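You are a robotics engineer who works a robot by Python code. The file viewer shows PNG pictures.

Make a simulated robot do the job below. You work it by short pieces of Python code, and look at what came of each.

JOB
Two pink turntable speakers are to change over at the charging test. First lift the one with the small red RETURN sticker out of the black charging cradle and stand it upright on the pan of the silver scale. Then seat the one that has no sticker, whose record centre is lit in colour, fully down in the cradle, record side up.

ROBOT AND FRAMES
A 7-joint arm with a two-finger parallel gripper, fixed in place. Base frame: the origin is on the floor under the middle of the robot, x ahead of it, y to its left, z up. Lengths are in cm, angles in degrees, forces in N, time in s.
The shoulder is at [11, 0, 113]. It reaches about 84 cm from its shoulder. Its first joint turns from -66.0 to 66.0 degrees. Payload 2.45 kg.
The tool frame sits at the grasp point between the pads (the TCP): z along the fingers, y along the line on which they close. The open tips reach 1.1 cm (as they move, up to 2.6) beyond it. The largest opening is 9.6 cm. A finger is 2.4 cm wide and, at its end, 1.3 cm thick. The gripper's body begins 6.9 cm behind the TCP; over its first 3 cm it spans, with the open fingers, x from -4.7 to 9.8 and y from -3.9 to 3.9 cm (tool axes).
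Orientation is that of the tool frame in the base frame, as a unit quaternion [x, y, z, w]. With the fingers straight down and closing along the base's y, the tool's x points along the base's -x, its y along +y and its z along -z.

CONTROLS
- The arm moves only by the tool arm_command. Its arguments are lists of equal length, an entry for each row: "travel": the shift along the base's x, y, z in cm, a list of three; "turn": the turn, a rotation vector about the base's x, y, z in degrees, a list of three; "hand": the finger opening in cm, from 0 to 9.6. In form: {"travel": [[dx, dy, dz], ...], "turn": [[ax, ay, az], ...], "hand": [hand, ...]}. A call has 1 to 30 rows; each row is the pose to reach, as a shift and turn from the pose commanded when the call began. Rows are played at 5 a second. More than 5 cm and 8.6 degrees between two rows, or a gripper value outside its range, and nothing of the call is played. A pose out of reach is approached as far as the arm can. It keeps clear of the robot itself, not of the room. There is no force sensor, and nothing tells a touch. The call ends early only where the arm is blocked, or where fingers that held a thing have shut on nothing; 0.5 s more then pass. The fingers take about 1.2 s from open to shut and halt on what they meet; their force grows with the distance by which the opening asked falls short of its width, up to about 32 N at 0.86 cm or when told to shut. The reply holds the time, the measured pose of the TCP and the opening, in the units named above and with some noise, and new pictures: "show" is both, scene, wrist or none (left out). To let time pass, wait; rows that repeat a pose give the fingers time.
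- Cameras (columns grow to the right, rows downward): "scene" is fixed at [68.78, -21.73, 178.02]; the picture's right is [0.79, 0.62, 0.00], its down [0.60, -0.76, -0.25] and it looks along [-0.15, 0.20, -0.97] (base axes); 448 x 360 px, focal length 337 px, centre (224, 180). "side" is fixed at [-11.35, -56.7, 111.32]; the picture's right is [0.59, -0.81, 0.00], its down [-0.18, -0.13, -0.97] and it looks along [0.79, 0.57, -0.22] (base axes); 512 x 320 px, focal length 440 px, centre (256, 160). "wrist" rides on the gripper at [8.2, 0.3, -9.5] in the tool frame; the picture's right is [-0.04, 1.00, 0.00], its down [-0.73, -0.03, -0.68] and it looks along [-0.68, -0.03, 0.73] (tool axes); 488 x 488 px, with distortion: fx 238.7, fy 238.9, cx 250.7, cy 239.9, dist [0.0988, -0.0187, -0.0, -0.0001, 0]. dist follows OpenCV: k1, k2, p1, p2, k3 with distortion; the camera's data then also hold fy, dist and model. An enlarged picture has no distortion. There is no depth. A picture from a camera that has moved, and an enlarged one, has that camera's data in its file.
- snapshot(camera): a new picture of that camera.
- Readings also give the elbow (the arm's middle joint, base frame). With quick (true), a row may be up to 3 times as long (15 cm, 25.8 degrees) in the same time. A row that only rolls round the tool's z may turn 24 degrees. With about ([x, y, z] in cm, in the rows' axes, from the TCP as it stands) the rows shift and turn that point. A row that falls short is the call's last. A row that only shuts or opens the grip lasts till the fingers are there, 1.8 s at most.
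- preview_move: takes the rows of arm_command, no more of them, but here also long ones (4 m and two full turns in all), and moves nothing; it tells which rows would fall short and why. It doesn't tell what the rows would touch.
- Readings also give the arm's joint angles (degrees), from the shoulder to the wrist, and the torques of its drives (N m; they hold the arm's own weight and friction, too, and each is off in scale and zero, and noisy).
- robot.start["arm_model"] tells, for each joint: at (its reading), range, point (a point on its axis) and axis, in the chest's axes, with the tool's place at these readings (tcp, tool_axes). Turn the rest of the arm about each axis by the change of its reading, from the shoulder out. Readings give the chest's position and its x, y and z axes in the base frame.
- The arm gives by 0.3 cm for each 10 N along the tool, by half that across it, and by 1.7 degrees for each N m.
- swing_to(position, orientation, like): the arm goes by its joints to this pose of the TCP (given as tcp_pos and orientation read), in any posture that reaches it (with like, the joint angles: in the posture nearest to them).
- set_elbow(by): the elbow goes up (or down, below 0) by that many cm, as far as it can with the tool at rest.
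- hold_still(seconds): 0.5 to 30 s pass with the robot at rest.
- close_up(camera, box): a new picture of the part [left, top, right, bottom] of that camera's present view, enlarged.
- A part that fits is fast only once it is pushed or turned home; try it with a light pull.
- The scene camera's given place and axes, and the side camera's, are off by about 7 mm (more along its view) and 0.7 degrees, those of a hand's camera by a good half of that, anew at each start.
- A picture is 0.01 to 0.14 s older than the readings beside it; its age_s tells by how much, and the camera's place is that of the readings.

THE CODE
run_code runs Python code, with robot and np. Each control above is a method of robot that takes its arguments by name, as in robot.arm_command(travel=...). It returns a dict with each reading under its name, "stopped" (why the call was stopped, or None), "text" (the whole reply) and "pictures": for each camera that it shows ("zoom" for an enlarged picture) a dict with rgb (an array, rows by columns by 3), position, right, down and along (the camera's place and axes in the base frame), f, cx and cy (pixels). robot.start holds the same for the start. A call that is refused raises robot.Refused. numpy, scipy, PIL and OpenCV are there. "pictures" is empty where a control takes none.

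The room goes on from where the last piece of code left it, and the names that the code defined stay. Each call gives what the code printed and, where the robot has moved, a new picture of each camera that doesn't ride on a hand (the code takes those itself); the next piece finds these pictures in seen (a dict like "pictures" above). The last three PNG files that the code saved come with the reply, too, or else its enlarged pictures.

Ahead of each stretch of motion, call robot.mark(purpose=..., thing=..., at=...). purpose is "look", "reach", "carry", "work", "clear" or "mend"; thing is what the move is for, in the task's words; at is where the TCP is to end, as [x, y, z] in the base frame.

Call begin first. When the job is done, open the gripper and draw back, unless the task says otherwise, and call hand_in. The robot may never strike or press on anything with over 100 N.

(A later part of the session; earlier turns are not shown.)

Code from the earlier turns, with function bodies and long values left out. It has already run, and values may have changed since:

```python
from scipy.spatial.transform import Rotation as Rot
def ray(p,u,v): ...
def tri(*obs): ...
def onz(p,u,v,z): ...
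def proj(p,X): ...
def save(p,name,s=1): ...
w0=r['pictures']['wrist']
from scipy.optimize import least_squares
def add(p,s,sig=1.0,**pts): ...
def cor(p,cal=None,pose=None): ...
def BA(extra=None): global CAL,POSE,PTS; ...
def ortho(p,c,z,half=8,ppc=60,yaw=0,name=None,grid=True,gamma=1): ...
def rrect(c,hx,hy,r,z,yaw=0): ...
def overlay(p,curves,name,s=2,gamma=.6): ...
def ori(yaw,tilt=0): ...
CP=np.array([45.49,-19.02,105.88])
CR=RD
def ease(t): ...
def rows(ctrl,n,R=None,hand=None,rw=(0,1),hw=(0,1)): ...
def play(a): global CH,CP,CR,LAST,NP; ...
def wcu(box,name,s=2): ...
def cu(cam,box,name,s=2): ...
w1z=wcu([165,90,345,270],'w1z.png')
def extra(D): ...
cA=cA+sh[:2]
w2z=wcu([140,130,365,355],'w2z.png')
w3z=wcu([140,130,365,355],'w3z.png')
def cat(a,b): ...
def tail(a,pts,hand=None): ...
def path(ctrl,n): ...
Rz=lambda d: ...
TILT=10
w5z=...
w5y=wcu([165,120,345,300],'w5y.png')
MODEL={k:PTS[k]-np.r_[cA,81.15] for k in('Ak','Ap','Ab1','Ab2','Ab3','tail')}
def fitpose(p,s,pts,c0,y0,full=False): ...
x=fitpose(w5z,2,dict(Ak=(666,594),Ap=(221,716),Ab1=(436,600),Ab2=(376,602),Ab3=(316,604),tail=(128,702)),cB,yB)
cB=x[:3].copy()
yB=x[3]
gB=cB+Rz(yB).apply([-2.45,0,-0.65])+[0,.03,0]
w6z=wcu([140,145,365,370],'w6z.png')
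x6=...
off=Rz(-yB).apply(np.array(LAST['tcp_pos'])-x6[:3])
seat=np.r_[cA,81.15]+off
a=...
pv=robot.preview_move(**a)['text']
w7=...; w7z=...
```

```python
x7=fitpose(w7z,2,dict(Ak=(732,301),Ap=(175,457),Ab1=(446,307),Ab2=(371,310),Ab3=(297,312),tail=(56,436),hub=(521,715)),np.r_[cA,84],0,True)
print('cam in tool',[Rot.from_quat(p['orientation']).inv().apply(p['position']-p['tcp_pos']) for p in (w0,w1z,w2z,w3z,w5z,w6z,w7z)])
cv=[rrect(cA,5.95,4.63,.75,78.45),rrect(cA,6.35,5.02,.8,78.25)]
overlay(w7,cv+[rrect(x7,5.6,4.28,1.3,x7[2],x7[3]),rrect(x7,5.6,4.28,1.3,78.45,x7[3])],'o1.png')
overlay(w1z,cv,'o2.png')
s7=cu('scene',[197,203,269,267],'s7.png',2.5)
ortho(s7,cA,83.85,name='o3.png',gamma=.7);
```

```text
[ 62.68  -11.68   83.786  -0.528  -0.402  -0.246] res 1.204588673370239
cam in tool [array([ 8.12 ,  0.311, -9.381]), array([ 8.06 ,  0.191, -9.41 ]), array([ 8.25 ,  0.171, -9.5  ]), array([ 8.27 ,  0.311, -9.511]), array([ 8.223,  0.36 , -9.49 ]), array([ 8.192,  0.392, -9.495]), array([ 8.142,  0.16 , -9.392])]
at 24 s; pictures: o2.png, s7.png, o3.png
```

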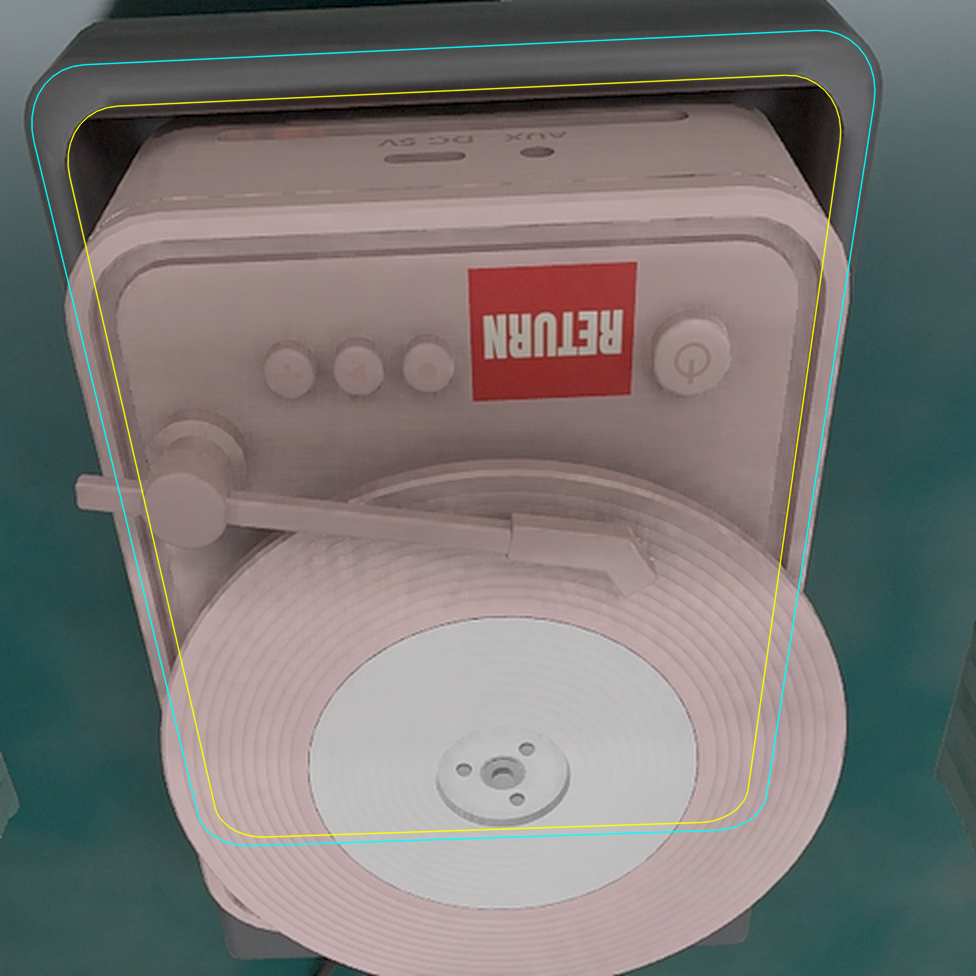

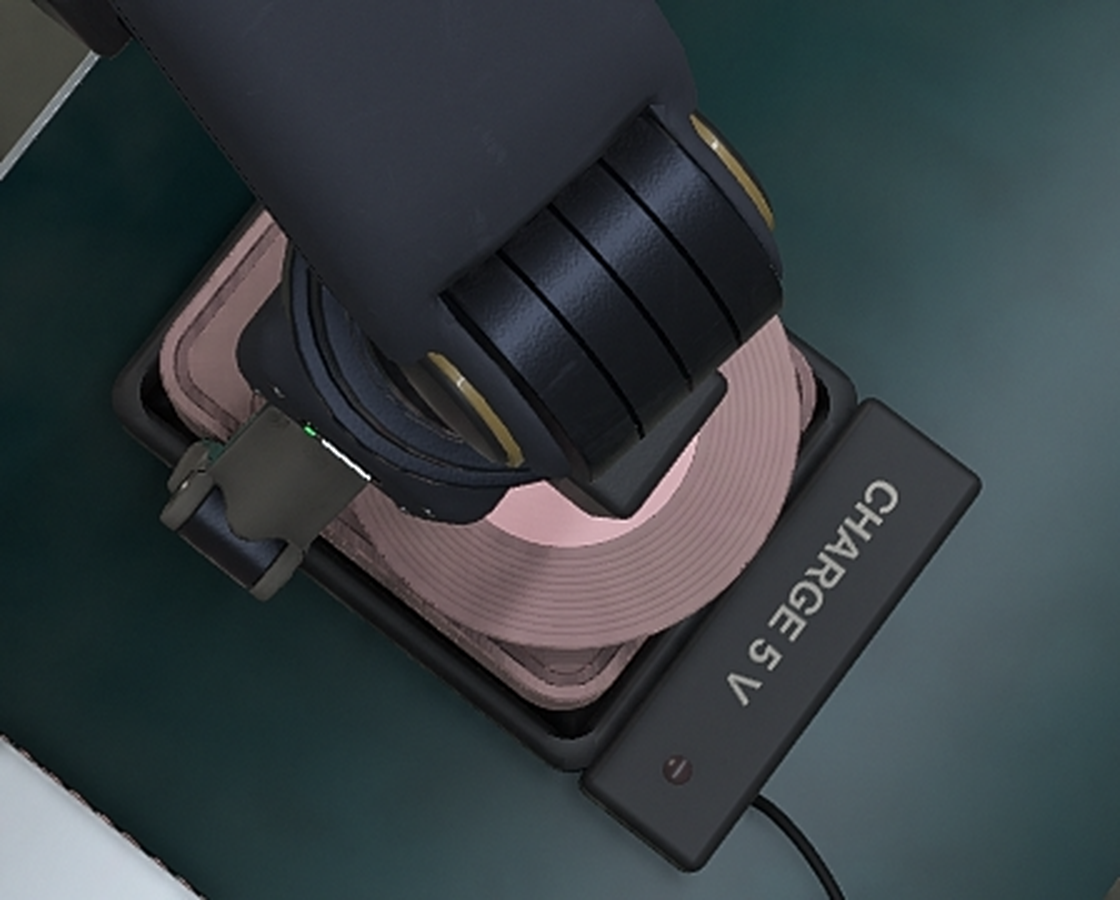

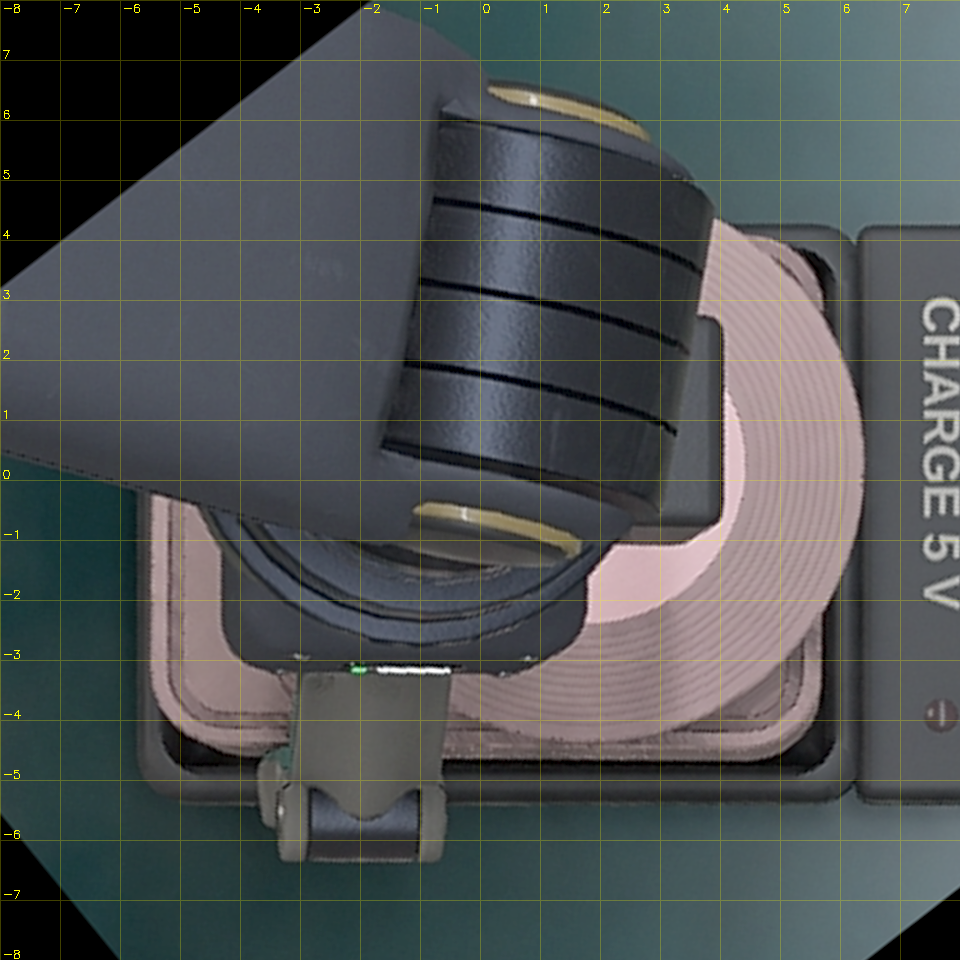

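```python
seat=np.array([CP[0]-.06,CP[1]+.17,80.42])
robot.mark(purpose='carry',thing='pink speaker with no sticker',at=seat.tolist())
play(rows([[seat[0],seat[1],82.6],[seat[0],seat[1],81.8],seat],7,R=Rot.from_rotvec([.2,0,.3],degrees=True)*CR,rw=(0,.45)))
w8z=wcu([140,145,365,370],'w8z.png');d8z=cu('side',[238,170,342,250],'d8.png');s8=cu('scene',[197,203,269,267],'s8.png',2)
```

```text
time_s: 25.9
tcp_pos: [60.01, -11.44, 80.57]
orientation: [0.001, 0.996, 0.0, -0.086]
finger_gap: 8.56
joint angles: [12.7, 70.0, 0.9, 66.0, -3.7, 53.7, -9.9]
joint torques: [-0.14, -12.95, -0.13, -3.74, -0.14, -0.24, 0.1]
elbow: [41.35, -6.68, 121.49]
joints allow a turn about the tool's z of: [210.0, -190.0]
chest position: [10.99, 0.06, 113.02]
chest axes: [[1.0, 0.0, 0.0], [0.0, 1.0, 0.0], [0.0, 0.0, 1.0]]
stopped None cmd [ 60.013 -11.474  80.42 ] rot err [-0.21  -0.13  -0.414]
at 26 s; pictures: scene, side, w8z.png, d8.png, s8.png
```

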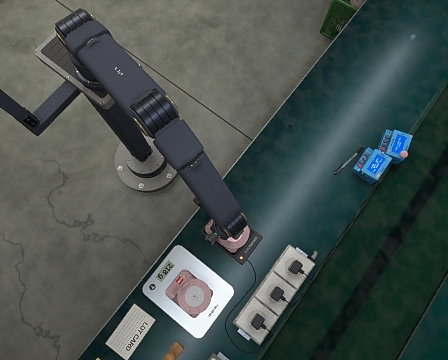

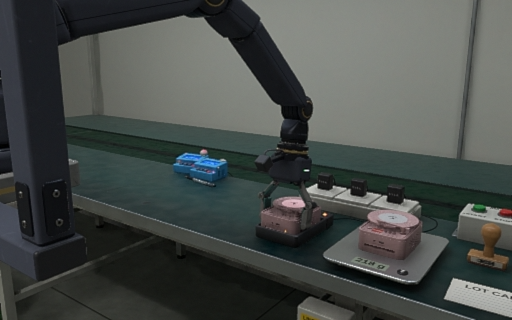

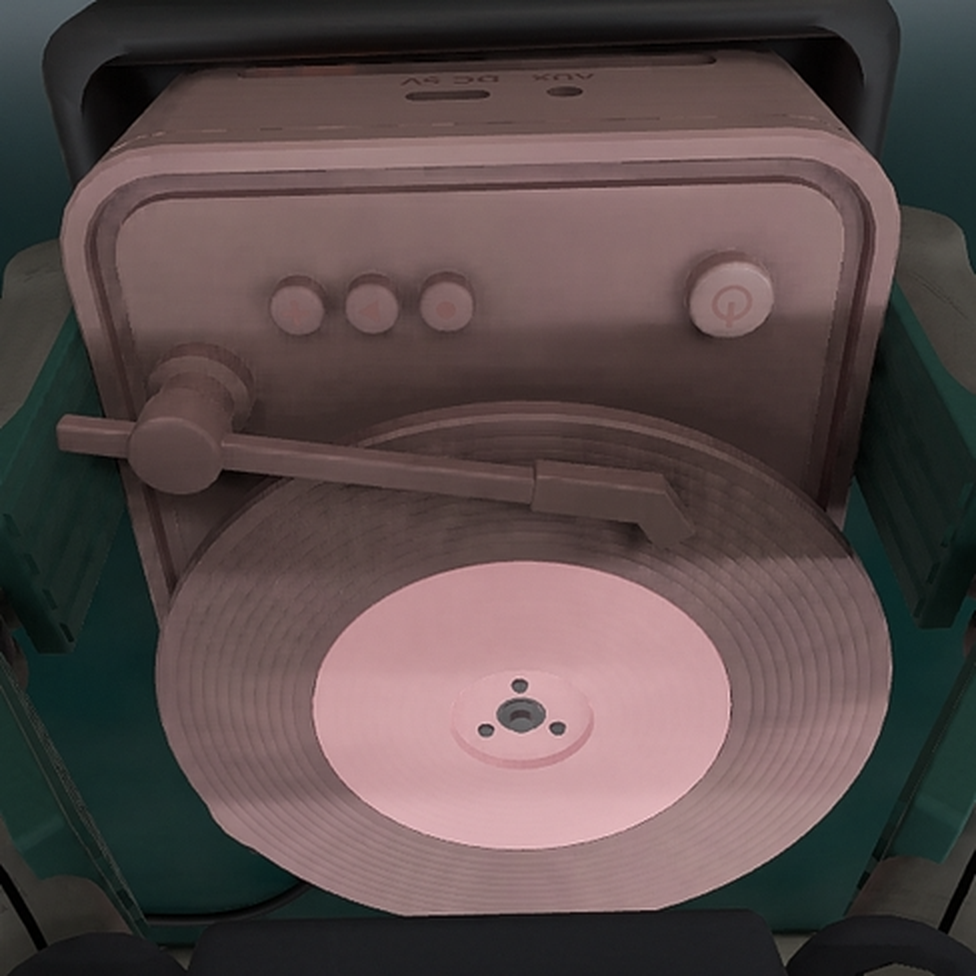

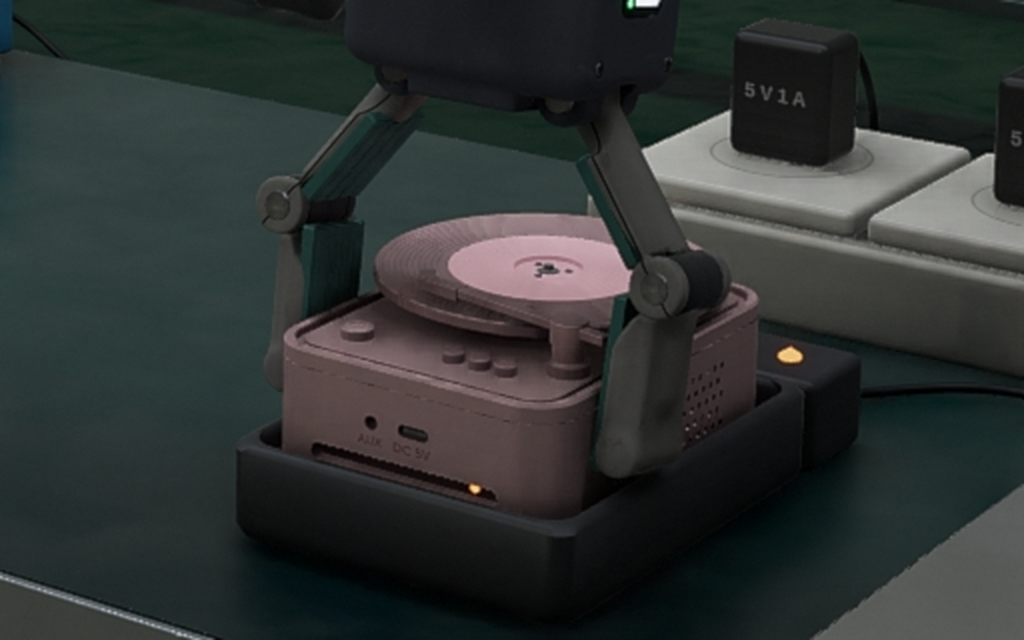

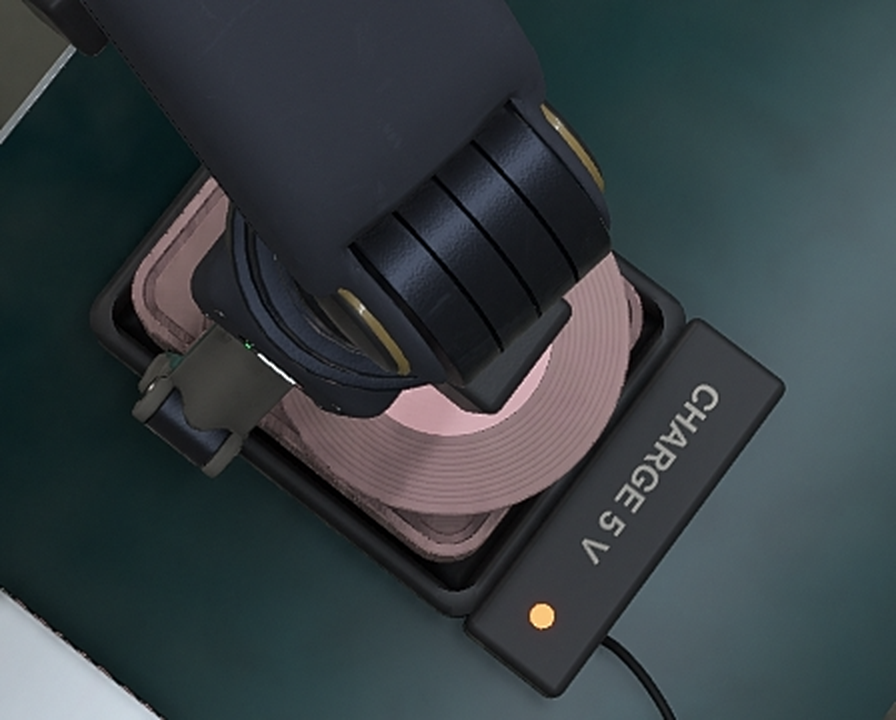

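```python
end=np.array([54,-11.5,97.])
robot.mark(purpose='clear',thing='pink speaker with no sticker',at=end.tolist())
a=rows([CP+[0,0,5],CP+[0,0,10],end],9);a['hand']=[9.6]*9
play(cat(dict(travel=[[0,0,0]],turn=[[0,0,0]],hand=[9.6]),a))
d9=cu('side',[250,190,338,250],'d9.png');d10=cu('side',[318,195,452,292],'d10.png');w9=wcu(None,'w9.png')
```

```text
time_s: 29.0
tcp_pos: [54.06, -11.36, 97.02]
orientation: [-0.004, 0.996, 0.002, -0.087]
finger_gap: 9.63
joint angles: [14.6, 41.6, 1.2, 88.3, -3.5, 59.9, -12.2]
joint torques: [-0.54, -11.37, 0.29, -4.83, -0.05, 0.17, 0.17]
elbow: [33.8, -5.9, 135.42]
joints allow a turn about the tool's z of: [230.0, -200.0]
chest position: [10.99, 0.06, 113.02]
chest axes: [[1.0, 0.0, 0.0], [0.0, 1.0, 0.0], [0.0, 0.0, 1.0]]
stopped None cmd [ 54.  -11.5  97. ] rot err [ 0.068 -0.016  0.137]
at 29 s; pictures: scene, side, d9.png, d10.png, w9.png
```

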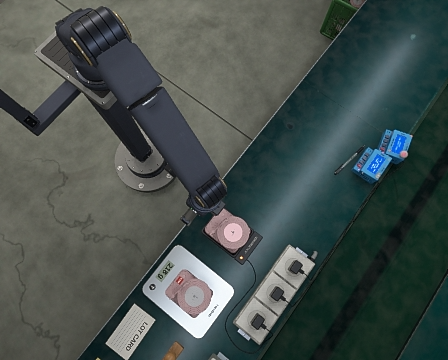

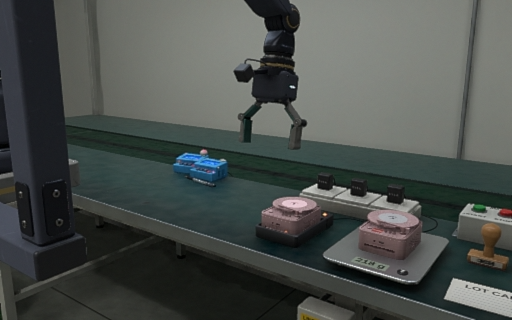

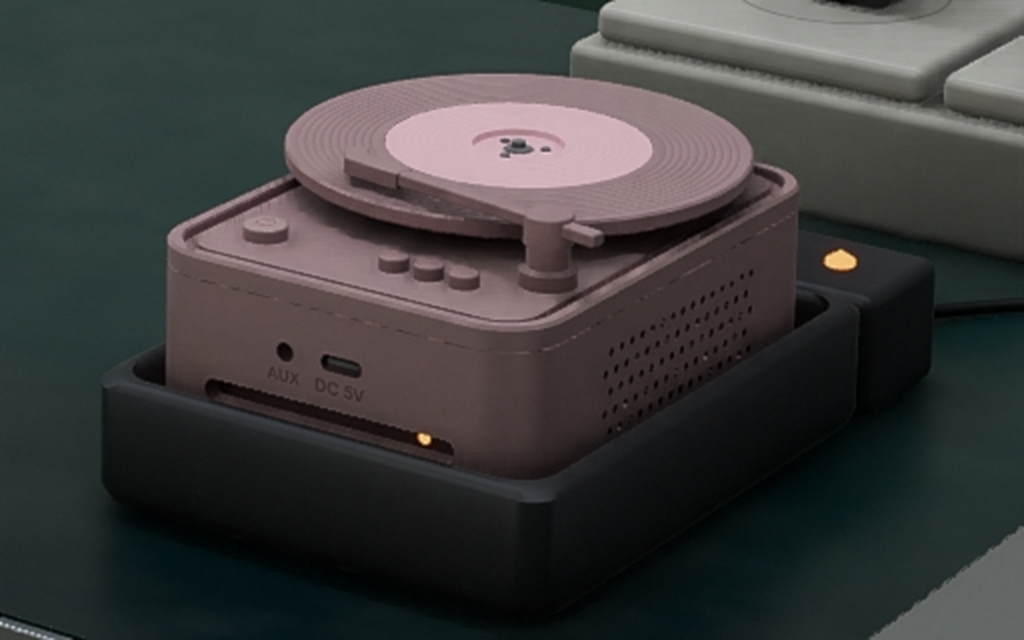

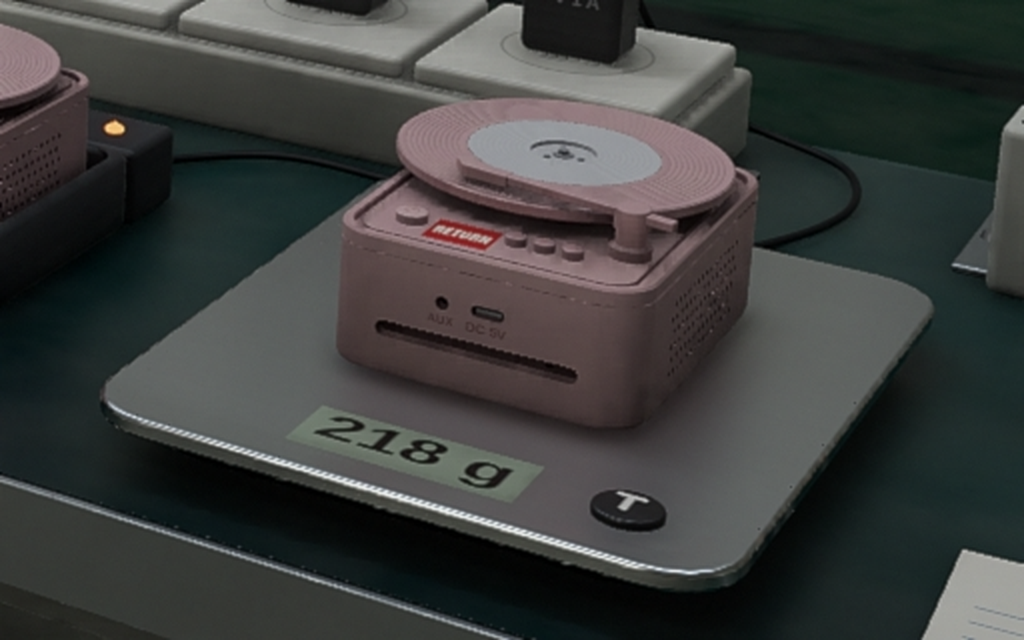

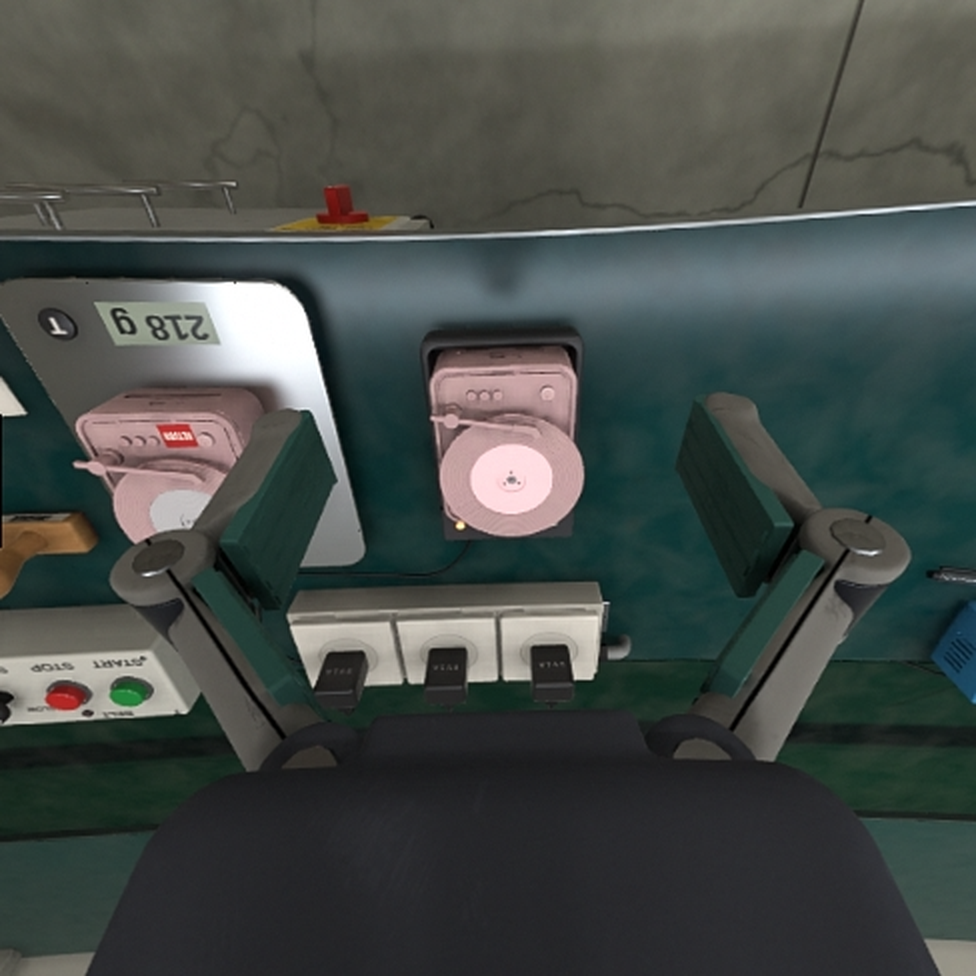

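Request:
hand_in()

```text
Handed in.
```

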